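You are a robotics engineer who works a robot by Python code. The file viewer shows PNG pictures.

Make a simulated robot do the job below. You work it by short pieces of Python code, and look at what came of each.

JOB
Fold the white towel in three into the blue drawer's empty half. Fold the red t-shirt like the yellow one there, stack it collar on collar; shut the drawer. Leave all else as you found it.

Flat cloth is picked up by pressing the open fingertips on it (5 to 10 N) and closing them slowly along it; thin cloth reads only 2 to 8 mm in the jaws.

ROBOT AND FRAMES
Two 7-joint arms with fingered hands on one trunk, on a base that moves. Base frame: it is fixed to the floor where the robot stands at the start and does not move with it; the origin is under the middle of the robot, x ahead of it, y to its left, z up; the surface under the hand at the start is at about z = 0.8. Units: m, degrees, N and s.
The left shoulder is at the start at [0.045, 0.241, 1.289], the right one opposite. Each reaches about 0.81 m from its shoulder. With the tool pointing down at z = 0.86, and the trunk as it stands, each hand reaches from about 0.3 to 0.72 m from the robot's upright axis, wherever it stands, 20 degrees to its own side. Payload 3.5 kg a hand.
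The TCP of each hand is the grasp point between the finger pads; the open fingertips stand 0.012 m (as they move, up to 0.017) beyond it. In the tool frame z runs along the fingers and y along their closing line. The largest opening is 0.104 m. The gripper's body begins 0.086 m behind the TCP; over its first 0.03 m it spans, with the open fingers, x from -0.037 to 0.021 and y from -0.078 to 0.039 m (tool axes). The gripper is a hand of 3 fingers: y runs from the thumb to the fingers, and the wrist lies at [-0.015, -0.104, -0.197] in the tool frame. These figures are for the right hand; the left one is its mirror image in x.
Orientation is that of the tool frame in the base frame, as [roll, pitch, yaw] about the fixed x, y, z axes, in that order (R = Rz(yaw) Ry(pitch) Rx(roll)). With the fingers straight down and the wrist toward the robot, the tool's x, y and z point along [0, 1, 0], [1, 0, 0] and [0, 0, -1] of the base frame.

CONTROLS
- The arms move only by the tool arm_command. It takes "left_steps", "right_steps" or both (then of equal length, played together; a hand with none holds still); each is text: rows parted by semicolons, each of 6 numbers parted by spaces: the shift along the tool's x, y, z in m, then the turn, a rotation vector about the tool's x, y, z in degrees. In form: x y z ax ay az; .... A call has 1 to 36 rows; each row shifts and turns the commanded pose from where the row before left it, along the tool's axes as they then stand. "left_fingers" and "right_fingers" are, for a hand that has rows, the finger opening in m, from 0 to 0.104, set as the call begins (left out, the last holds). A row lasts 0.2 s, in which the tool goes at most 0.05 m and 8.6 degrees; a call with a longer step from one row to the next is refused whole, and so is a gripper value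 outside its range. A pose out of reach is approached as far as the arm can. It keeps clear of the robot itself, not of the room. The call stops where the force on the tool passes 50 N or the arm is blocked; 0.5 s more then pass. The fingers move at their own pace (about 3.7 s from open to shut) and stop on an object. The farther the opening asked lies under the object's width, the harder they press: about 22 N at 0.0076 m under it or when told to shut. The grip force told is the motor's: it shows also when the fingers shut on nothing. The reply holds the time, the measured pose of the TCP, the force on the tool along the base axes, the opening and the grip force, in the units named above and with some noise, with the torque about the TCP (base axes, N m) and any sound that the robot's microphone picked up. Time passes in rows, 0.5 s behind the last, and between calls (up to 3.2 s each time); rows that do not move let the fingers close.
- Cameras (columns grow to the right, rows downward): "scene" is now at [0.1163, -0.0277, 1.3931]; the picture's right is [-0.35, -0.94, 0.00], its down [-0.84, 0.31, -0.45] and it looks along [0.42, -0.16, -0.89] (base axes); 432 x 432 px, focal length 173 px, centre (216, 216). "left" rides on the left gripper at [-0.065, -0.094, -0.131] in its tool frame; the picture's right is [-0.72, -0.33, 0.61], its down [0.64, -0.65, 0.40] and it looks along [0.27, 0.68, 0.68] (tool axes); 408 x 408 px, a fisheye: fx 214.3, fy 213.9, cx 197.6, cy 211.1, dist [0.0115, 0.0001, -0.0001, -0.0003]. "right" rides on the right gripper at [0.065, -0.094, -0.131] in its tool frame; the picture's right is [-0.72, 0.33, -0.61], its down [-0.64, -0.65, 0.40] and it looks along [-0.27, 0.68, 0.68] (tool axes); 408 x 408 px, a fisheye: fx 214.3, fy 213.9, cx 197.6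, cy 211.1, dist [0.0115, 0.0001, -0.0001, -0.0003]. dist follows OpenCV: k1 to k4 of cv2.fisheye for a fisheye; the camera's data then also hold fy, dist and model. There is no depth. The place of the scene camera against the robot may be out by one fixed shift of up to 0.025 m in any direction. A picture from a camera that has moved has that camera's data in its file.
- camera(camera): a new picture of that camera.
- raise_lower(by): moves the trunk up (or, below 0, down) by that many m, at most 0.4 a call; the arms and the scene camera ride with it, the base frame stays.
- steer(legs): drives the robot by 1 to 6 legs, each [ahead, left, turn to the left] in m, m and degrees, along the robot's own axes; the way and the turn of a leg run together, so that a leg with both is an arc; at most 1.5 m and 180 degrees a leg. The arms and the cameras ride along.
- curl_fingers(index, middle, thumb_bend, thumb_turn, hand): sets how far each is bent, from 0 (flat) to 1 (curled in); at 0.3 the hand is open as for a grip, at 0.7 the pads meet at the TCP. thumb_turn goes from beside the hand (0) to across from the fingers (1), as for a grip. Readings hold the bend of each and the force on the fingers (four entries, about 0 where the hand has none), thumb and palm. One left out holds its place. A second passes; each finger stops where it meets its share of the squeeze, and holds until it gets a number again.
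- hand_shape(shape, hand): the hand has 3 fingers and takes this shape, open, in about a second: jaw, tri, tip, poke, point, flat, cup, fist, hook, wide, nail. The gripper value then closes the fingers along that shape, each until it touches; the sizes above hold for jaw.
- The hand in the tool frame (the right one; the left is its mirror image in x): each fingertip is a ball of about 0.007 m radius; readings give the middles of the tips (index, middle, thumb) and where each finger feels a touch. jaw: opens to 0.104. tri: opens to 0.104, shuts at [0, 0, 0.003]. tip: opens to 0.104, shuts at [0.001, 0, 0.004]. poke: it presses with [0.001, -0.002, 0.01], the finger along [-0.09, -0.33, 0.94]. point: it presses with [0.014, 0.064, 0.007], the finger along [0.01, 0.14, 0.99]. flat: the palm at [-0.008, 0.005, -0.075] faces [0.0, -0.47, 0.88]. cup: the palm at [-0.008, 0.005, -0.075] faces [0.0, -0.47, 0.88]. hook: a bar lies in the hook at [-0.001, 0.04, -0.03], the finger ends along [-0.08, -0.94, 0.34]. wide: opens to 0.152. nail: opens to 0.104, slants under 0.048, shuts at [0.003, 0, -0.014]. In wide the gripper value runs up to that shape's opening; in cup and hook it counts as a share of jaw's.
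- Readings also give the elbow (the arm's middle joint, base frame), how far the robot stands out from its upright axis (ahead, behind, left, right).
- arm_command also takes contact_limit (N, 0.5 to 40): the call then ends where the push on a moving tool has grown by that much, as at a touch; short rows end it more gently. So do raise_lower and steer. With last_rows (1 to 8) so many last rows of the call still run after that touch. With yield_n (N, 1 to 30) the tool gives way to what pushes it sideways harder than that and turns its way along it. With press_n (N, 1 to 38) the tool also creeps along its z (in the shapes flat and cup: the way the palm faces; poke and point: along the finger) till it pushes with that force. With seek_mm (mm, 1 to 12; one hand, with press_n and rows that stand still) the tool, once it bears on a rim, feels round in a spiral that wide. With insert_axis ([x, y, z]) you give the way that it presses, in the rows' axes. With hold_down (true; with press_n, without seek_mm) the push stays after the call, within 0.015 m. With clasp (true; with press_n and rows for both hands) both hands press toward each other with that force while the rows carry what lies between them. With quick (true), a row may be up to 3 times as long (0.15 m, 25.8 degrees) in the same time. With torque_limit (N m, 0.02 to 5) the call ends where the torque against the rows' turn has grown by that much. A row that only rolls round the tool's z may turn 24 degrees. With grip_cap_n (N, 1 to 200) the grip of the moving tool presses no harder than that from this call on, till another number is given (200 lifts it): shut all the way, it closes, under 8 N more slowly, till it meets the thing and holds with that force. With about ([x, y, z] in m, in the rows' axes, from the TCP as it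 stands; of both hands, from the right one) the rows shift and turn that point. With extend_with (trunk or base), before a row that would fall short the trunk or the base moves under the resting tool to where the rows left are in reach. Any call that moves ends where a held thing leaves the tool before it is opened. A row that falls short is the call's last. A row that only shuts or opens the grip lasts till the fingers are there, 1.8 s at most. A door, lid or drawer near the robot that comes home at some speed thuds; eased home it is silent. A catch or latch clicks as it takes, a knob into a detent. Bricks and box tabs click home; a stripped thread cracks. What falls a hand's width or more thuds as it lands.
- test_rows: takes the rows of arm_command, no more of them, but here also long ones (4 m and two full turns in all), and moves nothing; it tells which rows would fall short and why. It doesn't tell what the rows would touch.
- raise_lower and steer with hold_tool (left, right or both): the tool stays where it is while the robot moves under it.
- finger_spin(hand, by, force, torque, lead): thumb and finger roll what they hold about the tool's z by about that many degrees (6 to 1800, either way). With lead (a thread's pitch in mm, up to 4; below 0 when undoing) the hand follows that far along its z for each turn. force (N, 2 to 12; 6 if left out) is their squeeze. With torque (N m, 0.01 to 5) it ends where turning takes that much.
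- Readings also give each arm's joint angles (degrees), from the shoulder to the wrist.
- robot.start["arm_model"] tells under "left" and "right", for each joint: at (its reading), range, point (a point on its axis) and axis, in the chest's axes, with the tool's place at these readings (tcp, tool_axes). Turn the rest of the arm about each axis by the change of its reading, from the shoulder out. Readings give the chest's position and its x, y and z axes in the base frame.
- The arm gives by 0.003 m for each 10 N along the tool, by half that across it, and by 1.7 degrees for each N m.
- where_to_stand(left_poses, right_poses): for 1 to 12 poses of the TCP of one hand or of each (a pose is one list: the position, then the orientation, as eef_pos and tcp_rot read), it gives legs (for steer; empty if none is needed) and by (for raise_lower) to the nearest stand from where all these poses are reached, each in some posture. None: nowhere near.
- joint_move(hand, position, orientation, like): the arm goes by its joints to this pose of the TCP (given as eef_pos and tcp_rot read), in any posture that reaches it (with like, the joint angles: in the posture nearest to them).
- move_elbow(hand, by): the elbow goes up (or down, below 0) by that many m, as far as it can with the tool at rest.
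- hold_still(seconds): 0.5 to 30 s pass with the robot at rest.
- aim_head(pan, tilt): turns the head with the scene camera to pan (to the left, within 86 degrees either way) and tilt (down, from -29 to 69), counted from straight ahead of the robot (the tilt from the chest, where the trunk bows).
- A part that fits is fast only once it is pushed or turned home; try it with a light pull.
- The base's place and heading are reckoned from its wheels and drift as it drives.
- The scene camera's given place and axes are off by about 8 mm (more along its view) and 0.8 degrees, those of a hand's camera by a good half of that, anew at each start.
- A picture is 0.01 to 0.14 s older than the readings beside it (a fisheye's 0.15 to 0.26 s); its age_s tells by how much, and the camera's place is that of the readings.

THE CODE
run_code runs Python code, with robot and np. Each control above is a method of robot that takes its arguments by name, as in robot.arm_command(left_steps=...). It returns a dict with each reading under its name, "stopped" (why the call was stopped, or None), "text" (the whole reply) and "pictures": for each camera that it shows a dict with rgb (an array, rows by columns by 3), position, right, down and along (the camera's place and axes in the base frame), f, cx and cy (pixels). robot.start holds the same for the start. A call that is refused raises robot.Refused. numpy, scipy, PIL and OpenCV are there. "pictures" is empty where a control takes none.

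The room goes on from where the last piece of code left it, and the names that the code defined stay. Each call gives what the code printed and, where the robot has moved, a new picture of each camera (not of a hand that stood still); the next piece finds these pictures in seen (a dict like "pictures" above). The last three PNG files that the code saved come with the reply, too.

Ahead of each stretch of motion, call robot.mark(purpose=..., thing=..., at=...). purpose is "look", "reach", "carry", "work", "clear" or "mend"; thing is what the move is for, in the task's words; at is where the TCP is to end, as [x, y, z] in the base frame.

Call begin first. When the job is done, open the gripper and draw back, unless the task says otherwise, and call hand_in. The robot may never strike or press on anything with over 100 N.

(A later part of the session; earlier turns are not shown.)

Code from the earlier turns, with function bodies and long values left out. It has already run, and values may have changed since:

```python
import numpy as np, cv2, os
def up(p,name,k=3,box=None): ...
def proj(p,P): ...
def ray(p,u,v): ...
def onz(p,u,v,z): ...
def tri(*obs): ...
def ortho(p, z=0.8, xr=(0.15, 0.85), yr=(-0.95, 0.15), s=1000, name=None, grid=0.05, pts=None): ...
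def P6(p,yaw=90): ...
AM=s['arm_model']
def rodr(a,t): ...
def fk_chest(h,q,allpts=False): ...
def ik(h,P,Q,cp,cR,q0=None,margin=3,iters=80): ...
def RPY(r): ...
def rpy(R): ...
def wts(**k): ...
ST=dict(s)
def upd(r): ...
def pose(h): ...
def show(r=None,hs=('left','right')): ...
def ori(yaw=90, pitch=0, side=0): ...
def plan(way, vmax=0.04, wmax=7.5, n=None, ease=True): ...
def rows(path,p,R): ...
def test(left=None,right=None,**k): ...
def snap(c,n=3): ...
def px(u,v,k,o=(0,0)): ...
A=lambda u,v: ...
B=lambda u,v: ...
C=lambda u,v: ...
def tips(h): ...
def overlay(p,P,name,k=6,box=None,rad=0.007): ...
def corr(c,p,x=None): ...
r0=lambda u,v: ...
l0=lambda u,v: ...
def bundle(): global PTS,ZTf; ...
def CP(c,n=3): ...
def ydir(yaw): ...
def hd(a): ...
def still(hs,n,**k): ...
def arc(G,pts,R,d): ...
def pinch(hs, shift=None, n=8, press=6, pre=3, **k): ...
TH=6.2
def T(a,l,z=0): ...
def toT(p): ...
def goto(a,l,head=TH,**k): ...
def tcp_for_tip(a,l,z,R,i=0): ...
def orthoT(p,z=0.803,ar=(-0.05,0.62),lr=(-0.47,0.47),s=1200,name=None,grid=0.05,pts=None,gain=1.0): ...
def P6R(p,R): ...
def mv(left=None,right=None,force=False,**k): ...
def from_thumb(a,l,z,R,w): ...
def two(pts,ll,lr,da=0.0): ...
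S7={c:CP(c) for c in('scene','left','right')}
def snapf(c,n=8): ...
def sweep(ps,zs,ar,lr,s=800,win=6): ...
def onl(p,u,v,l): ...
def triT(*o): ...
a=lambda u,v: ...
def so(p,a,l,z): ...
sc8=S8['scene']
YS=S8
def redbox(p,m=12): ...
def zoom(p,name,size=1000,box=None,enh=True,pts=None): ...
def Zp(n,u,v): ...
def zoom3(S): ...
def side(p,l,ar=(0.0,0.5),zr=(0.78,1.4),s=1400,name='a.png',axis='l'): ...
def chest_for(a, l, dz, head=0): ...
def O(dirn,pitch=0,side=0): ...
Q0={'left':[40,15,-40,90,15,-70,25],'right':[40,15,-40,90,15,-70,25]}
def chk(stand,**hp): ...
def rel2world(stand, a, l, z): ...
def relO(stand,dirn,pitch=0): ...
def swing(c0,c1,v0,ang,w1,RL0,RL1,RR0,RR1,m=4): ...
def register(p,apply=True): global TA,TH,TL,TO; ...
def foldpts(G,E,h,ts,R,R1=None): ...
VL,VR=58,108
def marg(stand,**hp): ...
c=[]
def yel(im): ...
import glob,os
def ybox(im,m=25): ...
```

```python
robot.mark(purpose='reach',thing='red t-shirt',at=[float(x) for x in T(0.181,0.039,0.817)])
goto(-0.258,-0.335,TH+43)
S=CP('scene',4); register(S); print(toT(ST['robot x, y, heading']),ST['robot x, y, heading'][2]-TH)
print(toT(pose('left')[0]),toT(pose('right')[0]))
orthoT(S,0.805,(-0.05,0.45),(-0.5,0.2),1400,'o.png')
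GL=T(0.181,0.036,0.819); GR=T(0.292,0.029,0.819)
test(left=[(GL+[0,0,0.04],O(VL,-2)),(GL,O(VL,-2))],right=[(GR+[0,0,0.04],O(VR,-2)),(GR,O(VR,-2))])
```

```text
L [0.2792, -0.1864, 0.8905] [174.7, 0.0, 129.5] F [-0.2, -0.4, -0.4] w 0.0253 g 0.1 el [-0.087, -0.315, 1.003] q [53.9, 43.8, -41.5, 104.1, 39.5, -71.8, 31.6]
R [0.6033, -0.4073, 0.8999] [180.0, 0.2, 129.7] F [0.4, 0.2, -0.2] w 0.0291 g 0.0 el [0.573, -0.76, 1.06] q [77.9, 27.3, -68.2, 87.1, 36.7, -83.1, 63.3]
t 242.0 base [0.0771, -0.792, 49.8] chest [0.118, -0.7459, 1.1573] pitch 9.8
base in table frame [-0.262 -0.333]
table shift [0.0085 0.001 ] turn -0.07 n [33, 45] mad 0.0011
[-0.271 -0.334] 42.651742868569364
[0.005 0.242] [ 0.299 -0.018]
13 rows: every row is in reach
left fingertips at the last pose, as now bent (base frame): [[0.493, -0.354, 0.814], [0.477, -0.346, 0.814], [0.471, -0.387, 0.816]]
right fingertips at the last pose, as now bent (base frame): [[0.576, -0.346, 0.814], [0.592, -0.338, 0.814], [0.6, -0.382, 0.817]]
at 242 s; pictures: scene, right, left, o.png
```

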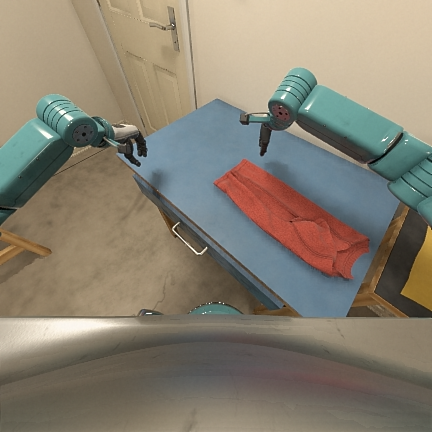

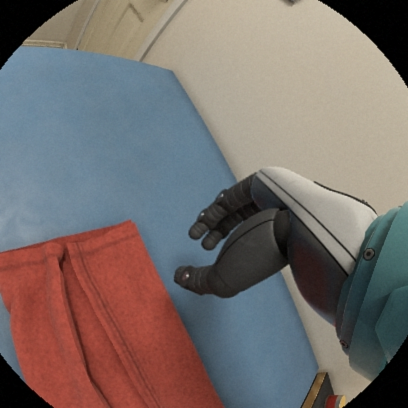

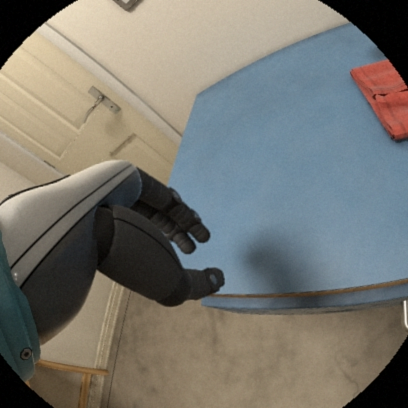

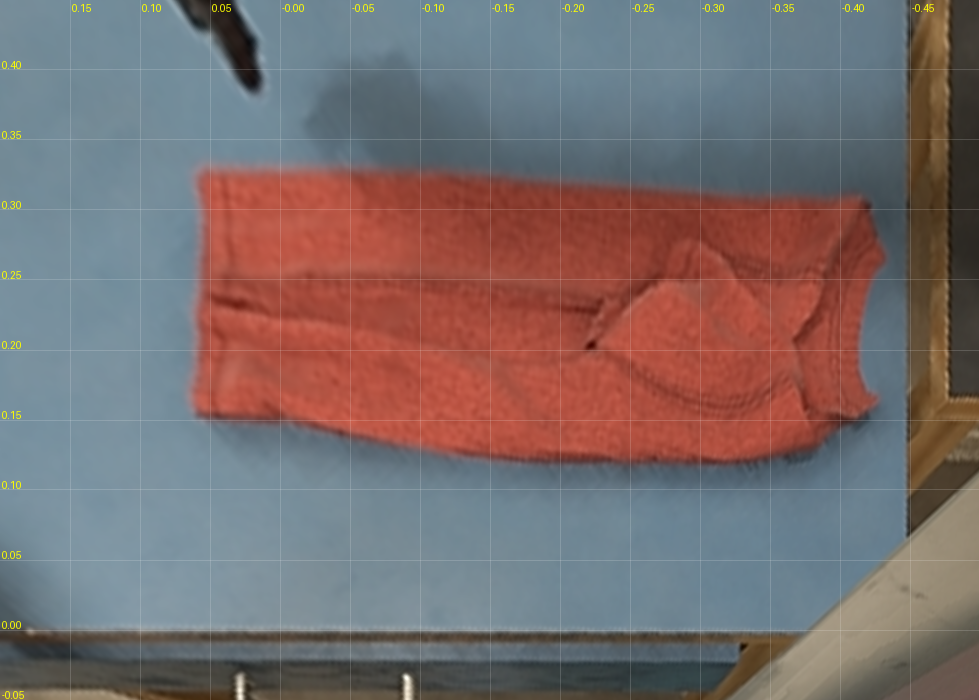

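```python
Rc0=CP('right',2)
GL=T(0.183,0.036,0.845); GR=T(0.294,0.029,0.845)
mv(left=[(T(0.14,0.08,0.875),O(52,0)),(GL,O(VL,-2))],right=[(T(0.297,0.015,0.875),O(90,-1)),(GR,O(VR,-2))],lf=0.045,rf=0.045,vmax=0.04)
Lc=CP('left',2); Rc=CP('right',2)
orthoT(Lc,0.804,(0.11,0.36),(-0.08,0.12),3400,'l.png',grid=0.02,pts=list(tips('left'))+list(tips('right')))
orthoT(Rc,0.804,(0.11,0.36),(-0.08,0.12),3400,'r.png',grid=0.02,pts=list(tips('left'))+list(tips('right')))
```

```text
| left joints allow a turn about the tool's z of: [110.0, -40.0]
  | right joints allow a turn about the tool's z of: [80.0, 0.0]
L [0.4816, -0.3688, 0.845] [-178.0, 0.1, 155.1] F [-0.4, 0.3, 0.2] w 0.0435 g 0.0 el [0.153, -0.411, 1.003] q [66.9, -4.6, -62.9, 70.7, 14.1, -93.4, 72.8]
R [0.5921, -0.3615, 0.845] [-178.3, 0.0, -154.8] F [-0.4, 0.2, 0.9] w 0.0439 g 0.1 el [0.535, -0.7, 1.064] q [79.5, 13.7, -61.3, 40.0, 85.9, -64.7, -50.2]
t 244.8 base [0.0773, -0.7922, 49.8] chest [0.1183, -0.7463, 1.1578] pitch 9.7
at 245 s; pictures: scene, right, left, l.png, r.png
```

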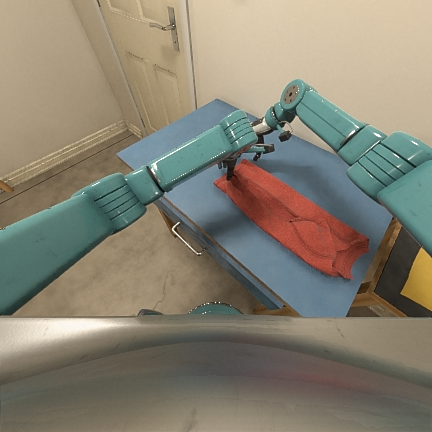

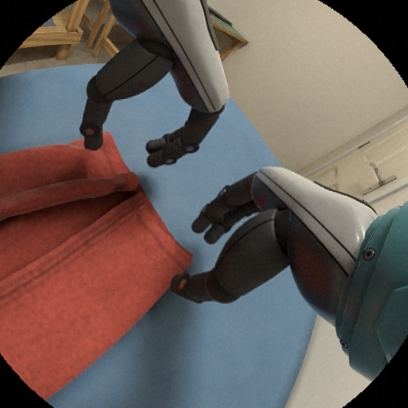

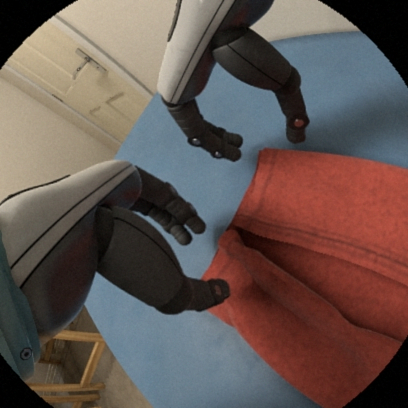

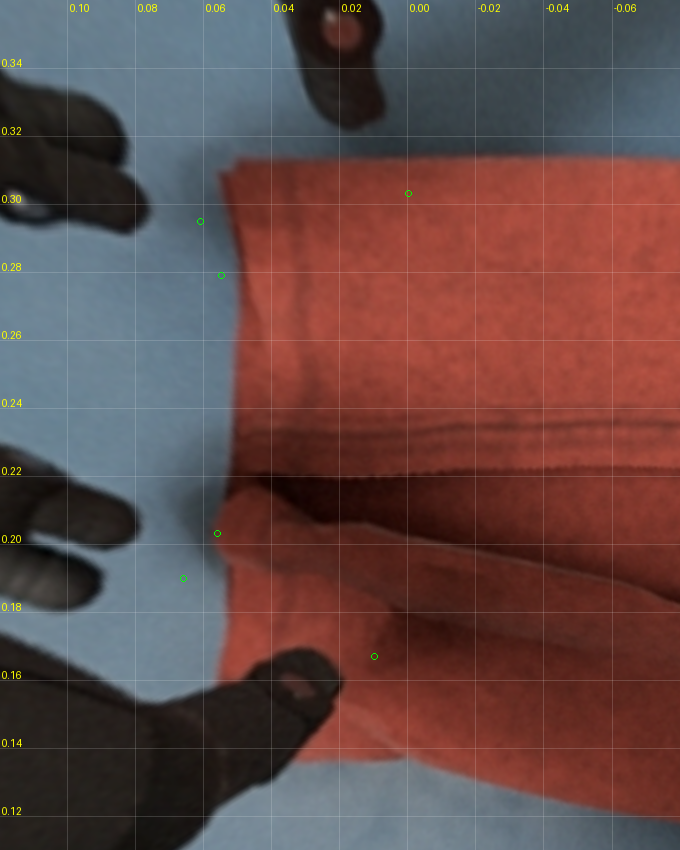

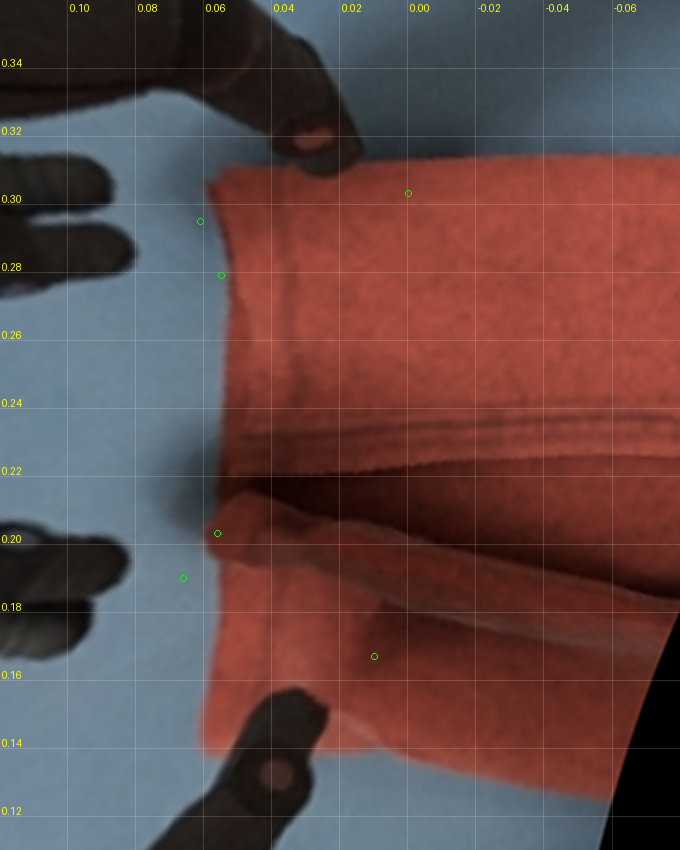

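```python
GL=T(0.172,0.035,0.819); GR=T(0.283,0.027,0.819)
mv(left=[(GL+[0,0,0.012],O(VL,-2)),(GL,O(VL,-2))],right=[(GR+[0,0,0.012],O(VR,-2)),(GR,O(VR,-2))],vmax=0.014,quiet=True)
robot.mark(purpose='work',thing='red t-shirt',at=[float(x) for x in GL])
fw=lambda d: hd(TH+d)
pinch(('left','right'),shift={'left':-0.015*fw(VL),'right':-0.015*fw(VR)},n=10,press=7)
Lc=CP('left',2); Rc=CP('right',2)
print(toT(pose('left')[0]),toT(pose('right')[0]))
up(Lc,'l.png',4,(110,90,380,380)); up(Rc,'r.png',4,(20,90,290,380))
```

```text
| left joints allow a turn about the tool's z of: [120.0, -40.0]
  | right joints allow a turn about the tool's z of: [90.0, -10.0]
L [0.4639, -0.3844, 0.8145] [-177.9, 0.0, 155.4] F [0.1, 0.2, 6.4] w 0.0 g 22.3 el [0.138, -0.403, 0.993] q [65.6, -1.3, -69.9, 75.0, 16.6, -92.7, 79.6]
R [0.5874, -0.378, 0.8141] [-177.7, -0.1, -154.8] F [-1.5, 0.3, 6.8] w 0.0002 g 22.1 el [0.539, -0.717, 1.043] q [75.2, 16.4, -61.6, 45.1, 84.6, -62.5, -48.9]
t 249.5 base [0.0773, -0.7923, 49.8] chest [0.1175, -0.7468, 1.1574] pitch 9.7
[0.164 0.022] [0.287 0.013]
at 250 s; pictures: scene, right, left, l.png, r.png
```

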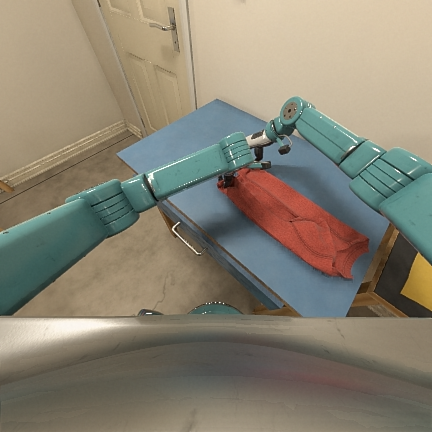

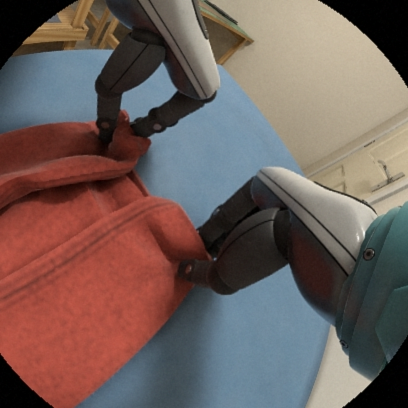

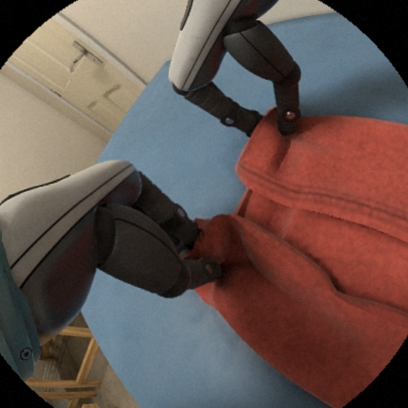

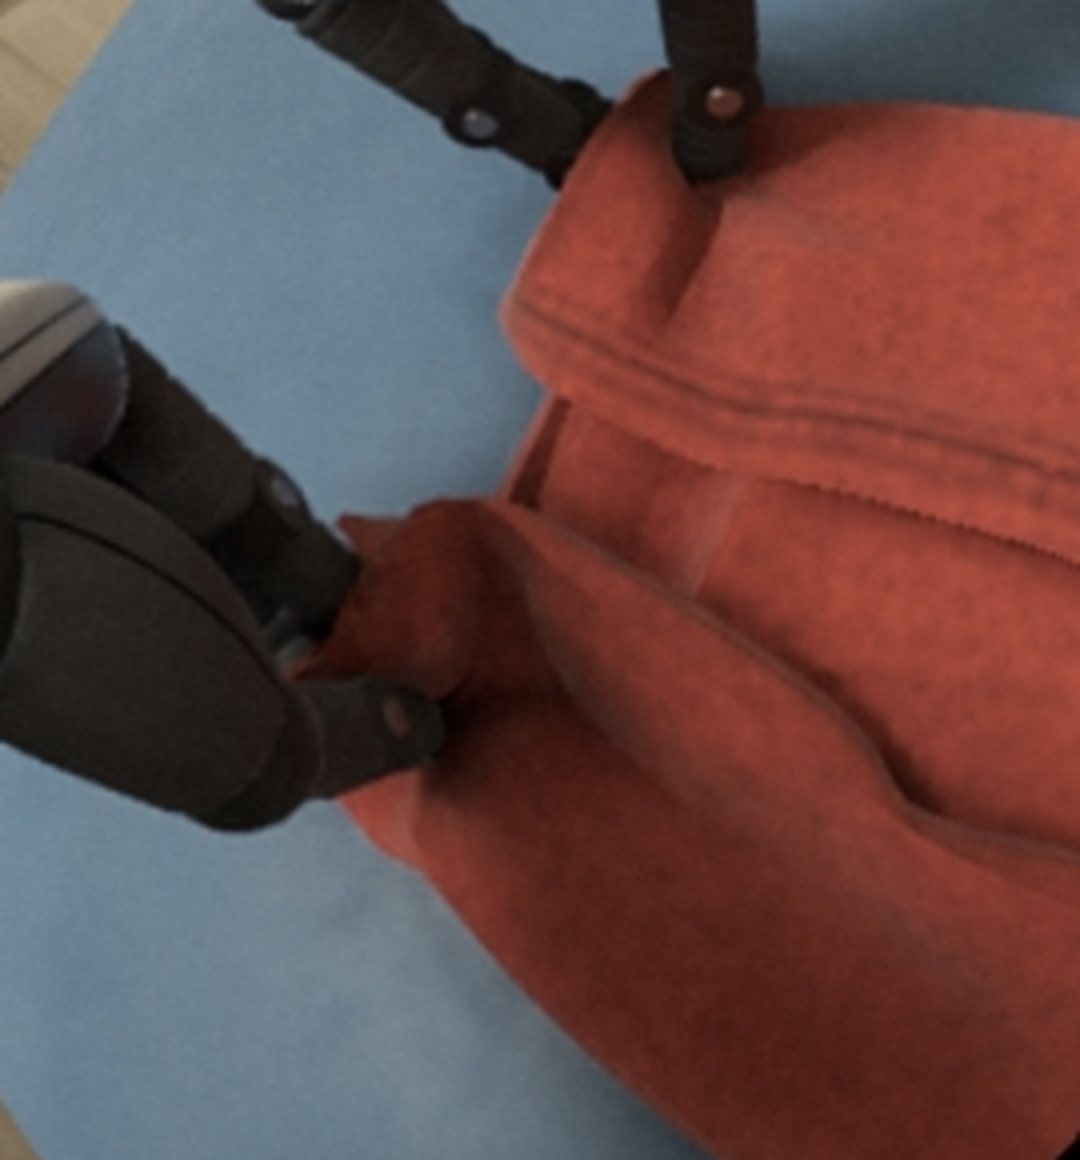

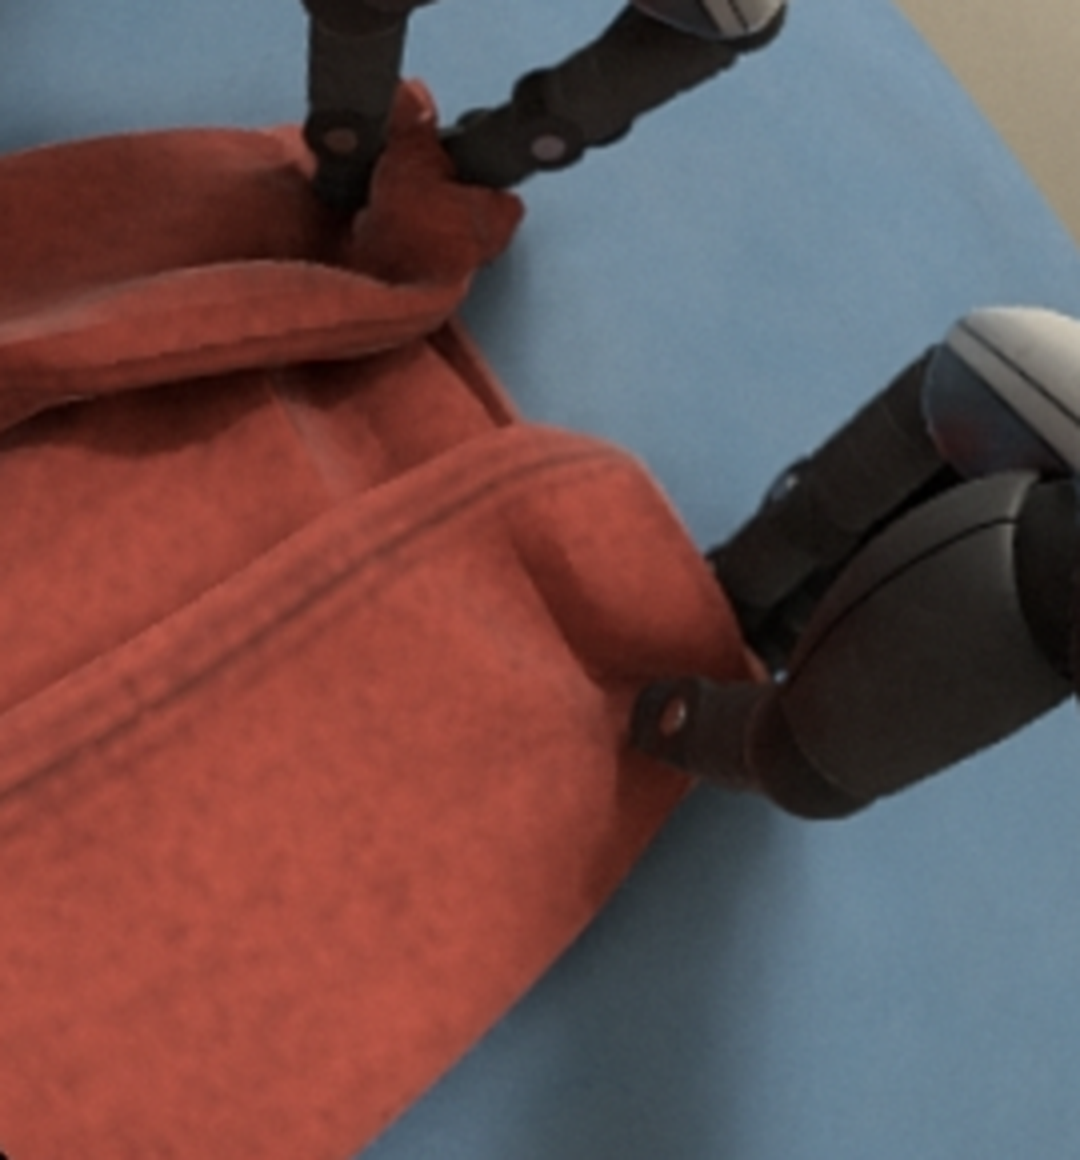

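```python
robot.mark(purpose='work',thing='red t-shirt',at=[float(x) for x in T(0.146,-0.375,0.84)])
mv(left=[(T(0.163,0.014,0.855),O(VL,0)),(T(0.16,-0.02,0.915),O(VL,6))],right=[(T(0.285,0.005,0.855),O(VR,0)),(T(0.281,-0.029,0.915),O(VR,6))],vmax=0.02)
S=CP('scene',2); Lc=CP('left',2); Rc=CP('right',2)
up(Lc,'l.png',2.4); up(Rc,'r.png',2.4); up(S,'o.png',4,(170,110,400,320))
```

```text
| left joints allow a turn about the tool's z of: [160.0, -50.0]
  | right joints allow a turn about the tool's z of: [180.0, -40.0]
L [0.4651, -0.4266, 0.9108] [173.9, -0.1, 155.0] F [0.4, -0.2, -0.8] w 0.0 g 22.2 el [0.164, -0.386, 1.058] q [80.2, -2.7, -79.9, 88.2, 25.9, -105.9, 92.4]
R [0.587, -0.4218, 0.9109] [174.3, 0.0, -155.0] F [-0.6, -0.3, -0.5] w 0.0 g 22.0 el [0.585, -0.795, 1.053] q [73.8, 33.6, -55.4, 74.3, 88.0, -66.3, -36.6]
t 251.8 base [0.0773, -0.7922, 49.8] chest [0.1184, -0.7461, 1.1575] pitch 9.8
at 252 s; pictures: scene, right, left, l.png, r.png, o.png
```

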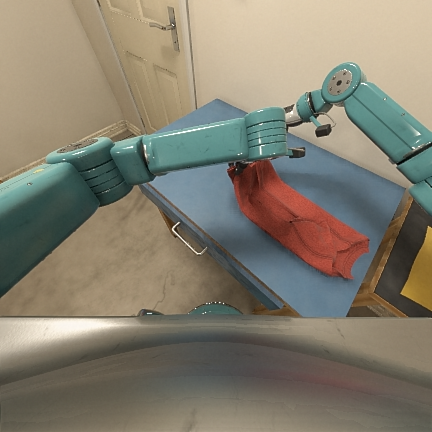

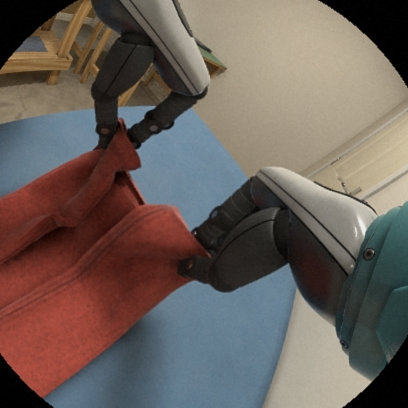

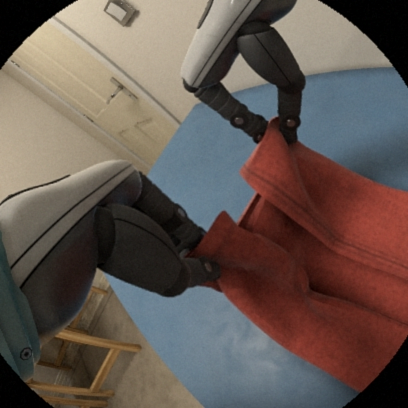

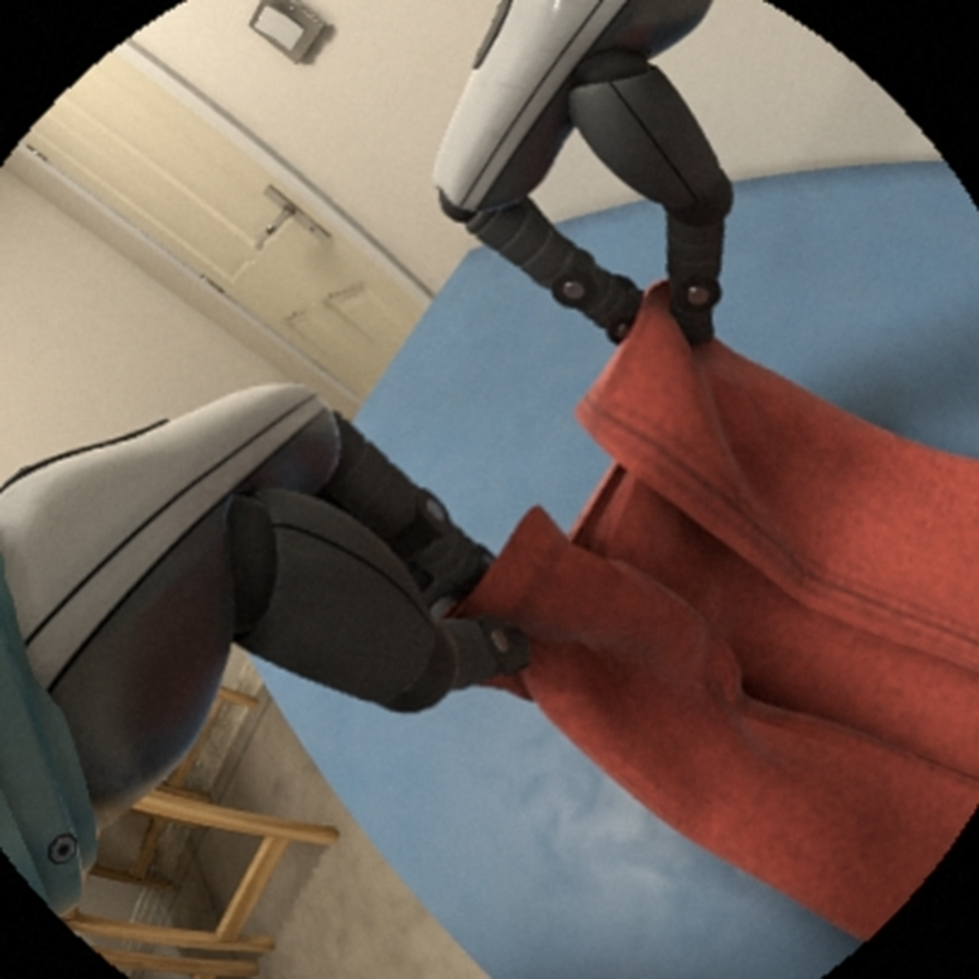

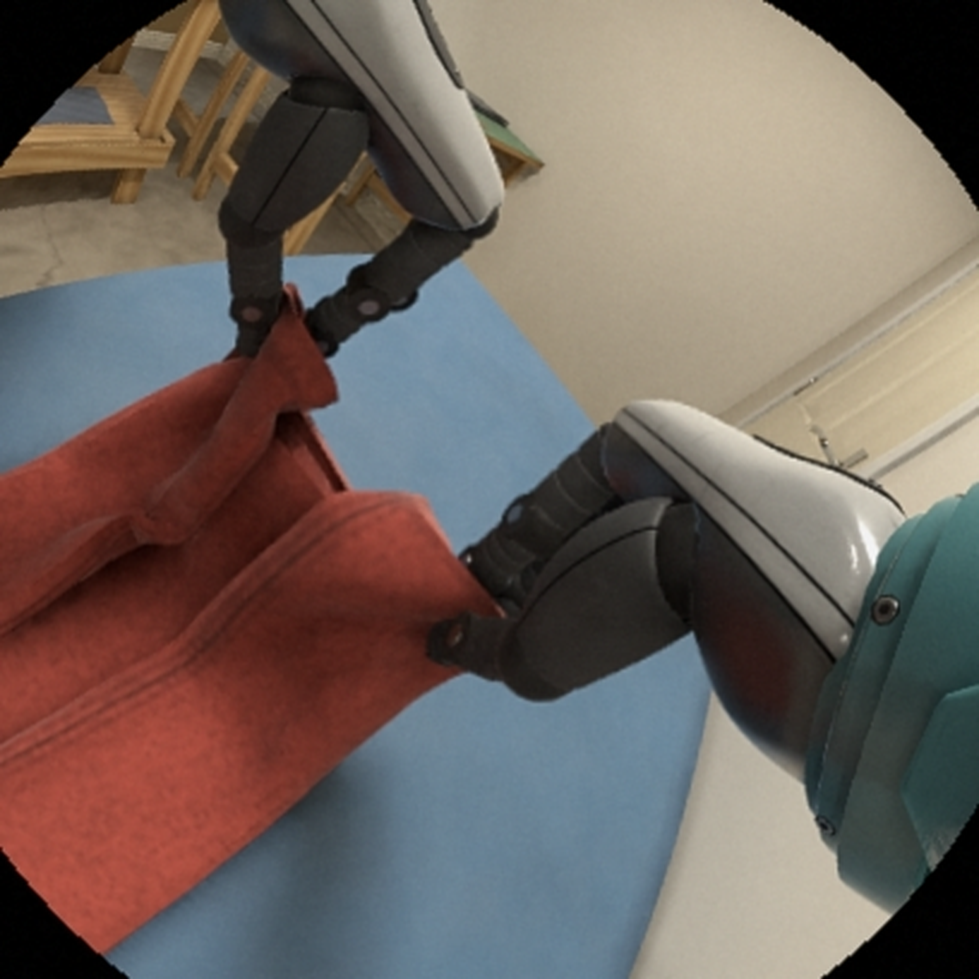

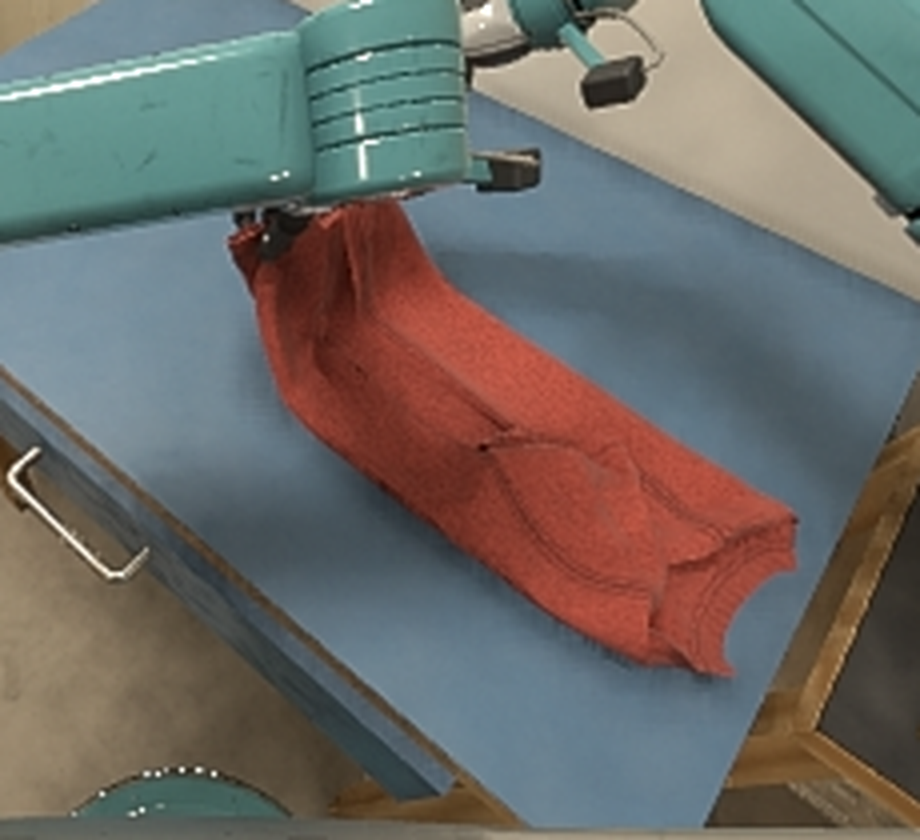

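```python
b=toT(ST['robot x, y, heading'])
goto(b[0]-0.012,b[1]-0.315,ST['robot x, y, heading'][2])
S=CP('scene',3); Lc=CP('left',2); Rc=CP('right',2)
register(S,False)
print(toT(pose('left')[0]),toT(pose('right')[0]))
up(Lc,'l.png',2.4); up(Rc,'r.png',2.4); up(S,'o.png',4,(120,70,370,290))
```

```text
L [0.491, -0.7328, 0.911] [173.9, -0.1, 155.3] F [0.1, -0.7, -0.2] w 0.0 g 22.1 el [0.19, -0.693, 1.058] q [80.1, -2.6, -79.8, 88.3, 25.9, -105.9, 92.4]
R [0.613, -0.7274, 0.9109] [173.8, 0.1, -154.7] F [-0.7, 0.0, 0.0] w 0.0 g 22.3 el [0.613, -1.102, 1.052] q [73.5, 33.7, -55.2, 74.6, 88.2, -65.8, -36.9]
t 254.1 base [0.106, -1.0975, 49.9] chest [0.1461, -1.0541, 1.1575] pitch 9.8
base in table frame [-0.28  -0.641]
table shift [-0.0022  0.0057] turn 0.03 n [40, 54] mad 0.0010
[ 0.148 -0.327] [ 0.269 -0.337]
at 254 s; pictures: scene, right, left, l.png, r.png, o.png
```

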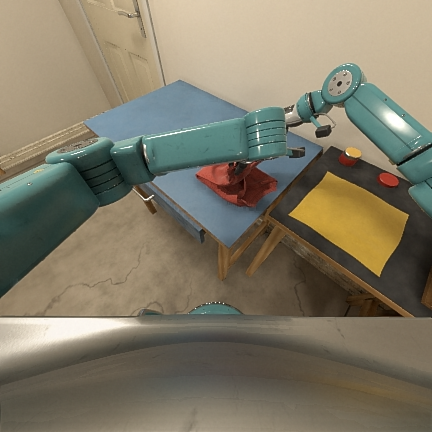

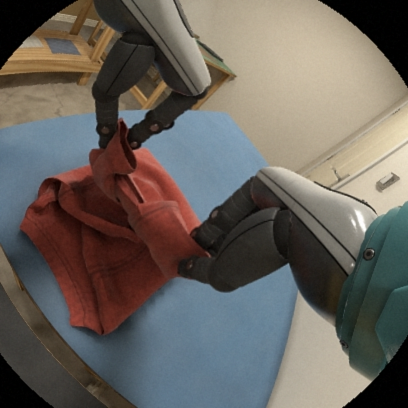

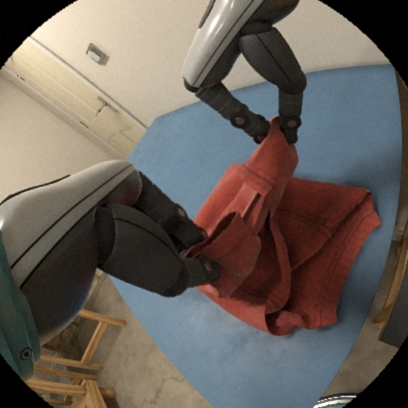

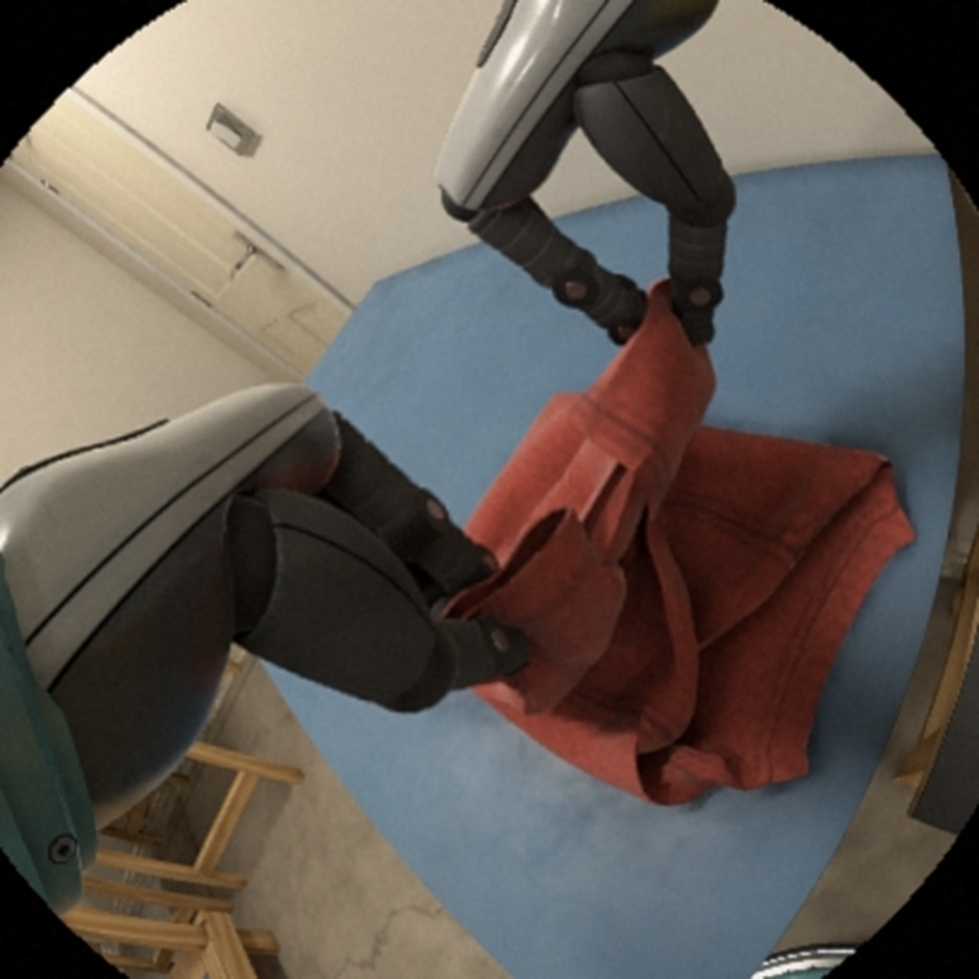

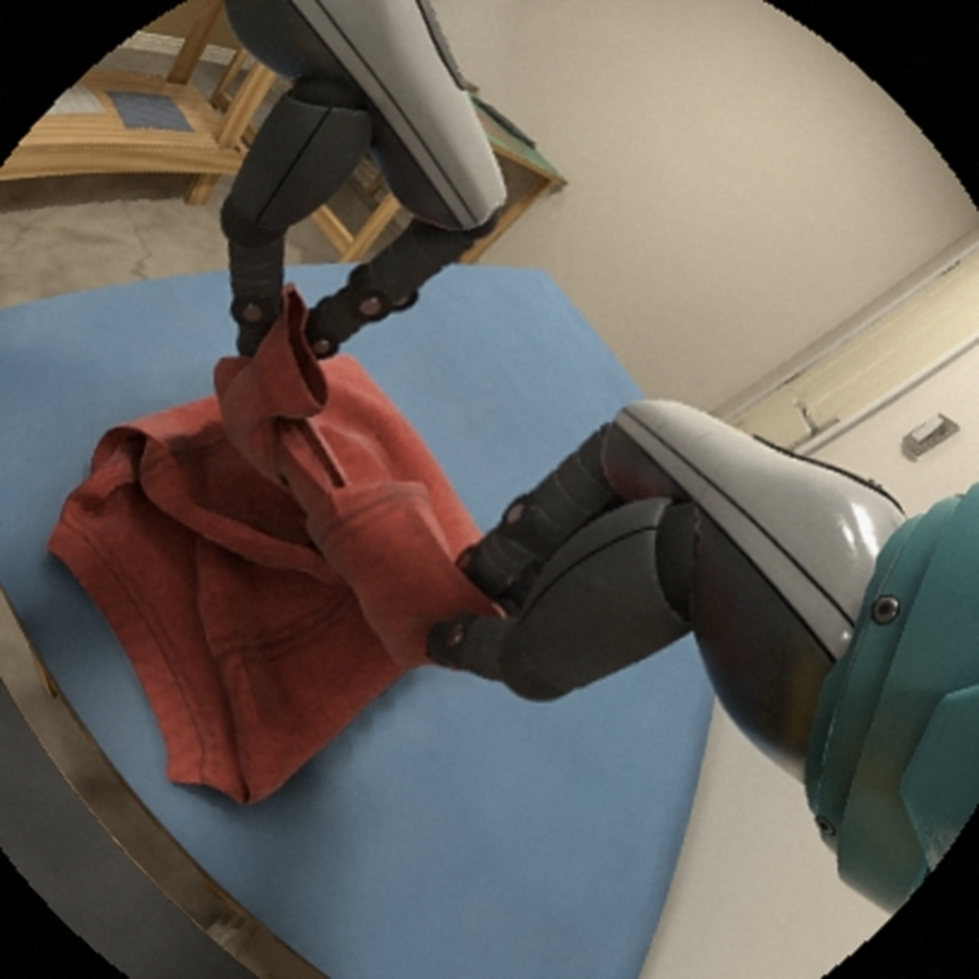

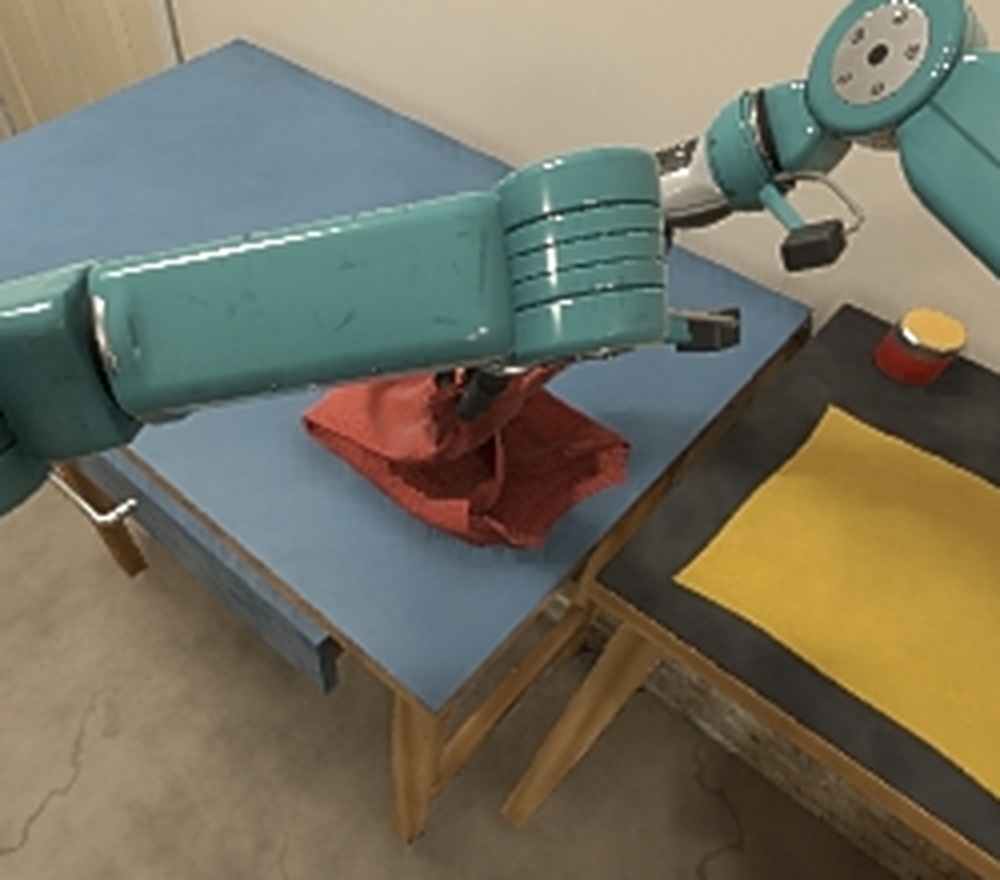

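```python
k=2.4
print('collar far',triT((Lc,915/k,540/k),(Rc,168/k,780/k)))
print('collar near',triT((Lc,808/k,775/k),(Rc,49/k,551/k)))
print('shoulder far',triT((Lc,888/k,458/k),(Rc,246/k,803/k)))
print('shoulder near',triT((Lc,660/k,803/k),(Rc,110/k,432/k)))
print('fold far',toT(onz(Lc,555/k,397/k,0.812)),'near',toT(onz(Rc,352/k,357/k,0.812)),toT(onz(S,120+305/4,70+420/4,0.812)))
print('sleeve top',triT((Lc,697/k,655/k),(Rc,200/k,530/k)))
orthoT(Lc,0.805,(0.05,0.38),(-0.47,-0.1),2400,'l.png',grid=0.02)
orthoT(Rc,0.805,(0.05,0.38),(-0.47,-0.1),2400,'r.png',grid=0.02)
for p in (6,14,22):
    print(p,end=' '); test(left=[(T(0.145,-0.365,0.845),O(VL,p))],right=[(T(0.266,-0.375,0.845),O(VR,p))])
```

```text
collar far (array([ 0.258, -0.431]), np.float64(0.791), [[-2.5, -1.3], [-2.7, 1.3]])
collar near (array([ 0.146, -0.42 ]), np.float64(0.797), [[-3.0, -2.2], [-3.2, 0.9]])
shoulder far (array([ 0.285, -0.413]), np.float64(0.813), [[-1.6, -0.8], [-1.7, 1.0]])
shoulder near (array([ 0.11 , -0.371]), np.float64(0.813), [[-3.5, -3.1], [-3.9, 1.1]])
fold far [ 0.304 -0.189] near [ 0.106 -0.174] [ 0.123 -0.183]
sleeve top (array([ 0.174, -0.352]), np.float64(0.807), [[-3.2, -2.3], [-3.4, 1.4]])
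6 4 rows: every row is in reach
left fingertips at the last pose, as now bent (base frame): [[0.5, -0.771, 0.841], [0.485, -0.764, 0.841], [0.488, -0.782, 0.841]]
right fingertips at the last pose, as now bent (base frame): [[0.608, -0.767, 0.841], [0.626, -0.76, 0.841], [0.621, -0.778, 0.84]]
14 4 rows: every row is in reach
left fingertips at the last pose, as now bent (base frame): [[0.5, -0.771, 0.842], [0.485, -0.764, 0.842], [0.488, -0.781, 0.839]]
right fingertips at the last pose, as now bent (base frame): [[0.608, -0.767, 0.841], [0.626, -0.759, 0.841], [0.62, -0.777, 0.839]]
22 4 rows: every row is in reach
left fingertips at the last pose, as now bent (base frame): [[0.5, -0.77, 0.842], [0.486, -0.763, 0.842], [0.489, -0.781, 0.837]]
right fingertips at the last pose, as now bent (base frame): [[0.607, -0.766, 0.842], [0.626, -0.759, 0.841], [0.62, -0.776, 0.837]]
at 254 s; pictures: scene, l.png, r.png
```

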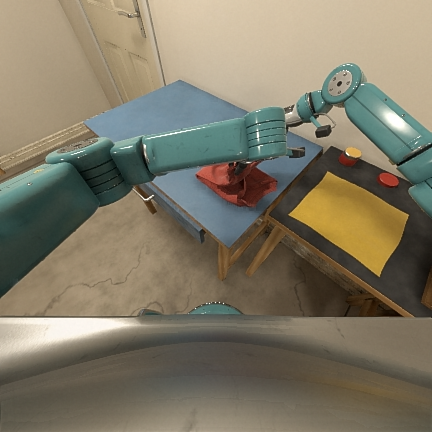

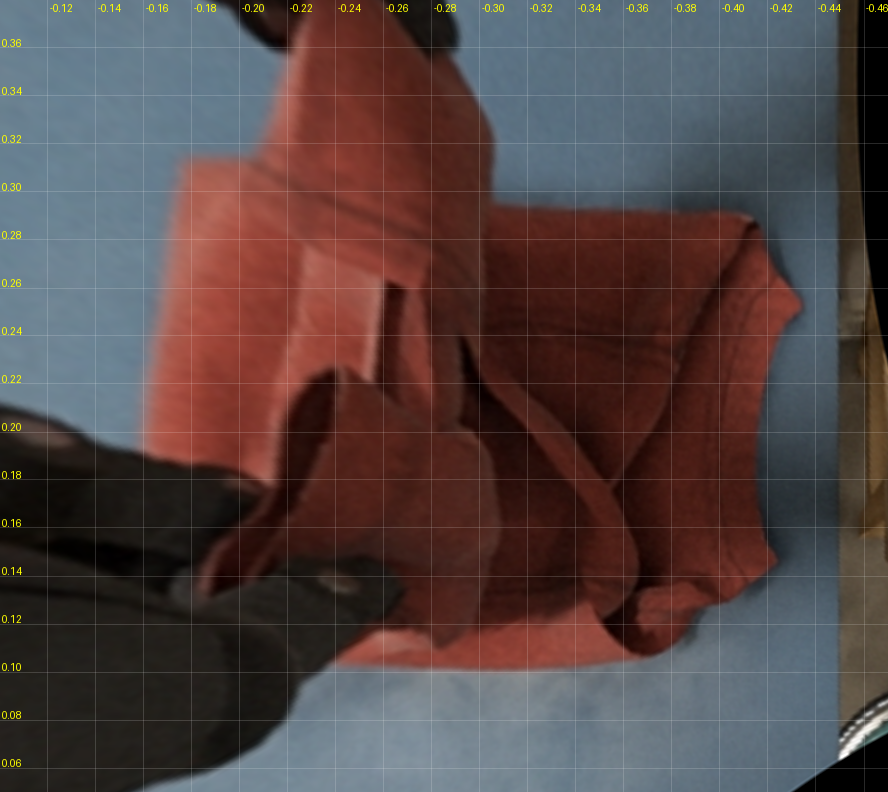

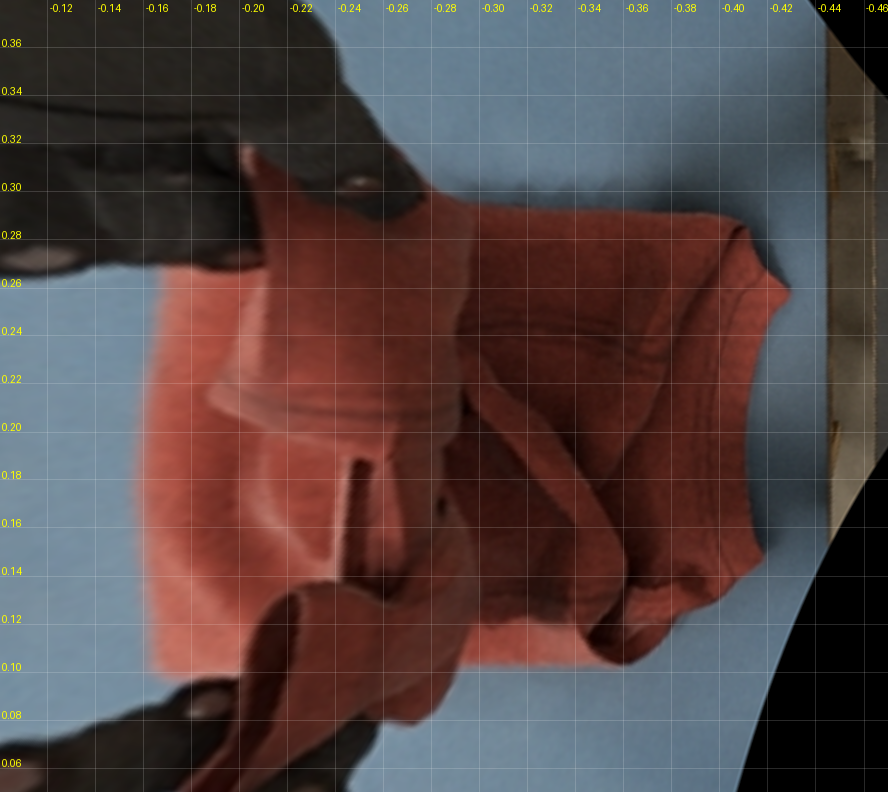

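```python
mv(left=[(T(0.141,-0.357,0.882),O(VL,13)),(T(0.138,-0.371,0.846),O(VL,20))],right=[(T(0.262,-0.364,0.878),O(VR,13)),(T(0.259,-0.376,0.84),O(VR,20))],vmax=0.016)
S=CP('scene',3); Lc=CP('left',2); Rc=CP('right',2)
up(Lc,'l.png',2.4); up(Rc,'r.png',2.4); up(S,'o.png',6,(170,110,310,240))
```

```text
| left joints allow a turn about the tool's z of: [100.0, -40.0]
  | right joints allow a turn about the tool's z of: [210.0, -90.0]
L [0.4871, -0.7781, 0.8466] [160.0, 0.1, 155.2] F [-0.1, -0.6, -0.1] w 0.0 g 22.7 el [0.201, -0.731, 1.026] q [74.4, -8.8, -97.0, 87.5, 11.5, -107.7, 106.7]
R [0.608, -0.7678, 0.8399] [160.0, 0.0, -155.0] F [-0.1, 0.1, 0.2] w 0.0 g 22.1 el [0.599, -1.175, 0.994] q [53.1, 41.4, -46.3, 80.9, 99.2, -51.4, -54.5]
t 256.0 base [0.1049, -1.1027, 49.8] chest [0.1459, -1.0546, 1.1582] pitch 9.7
at 256 s; pictures: scene, right, left, l.png, r.png, o.png
```

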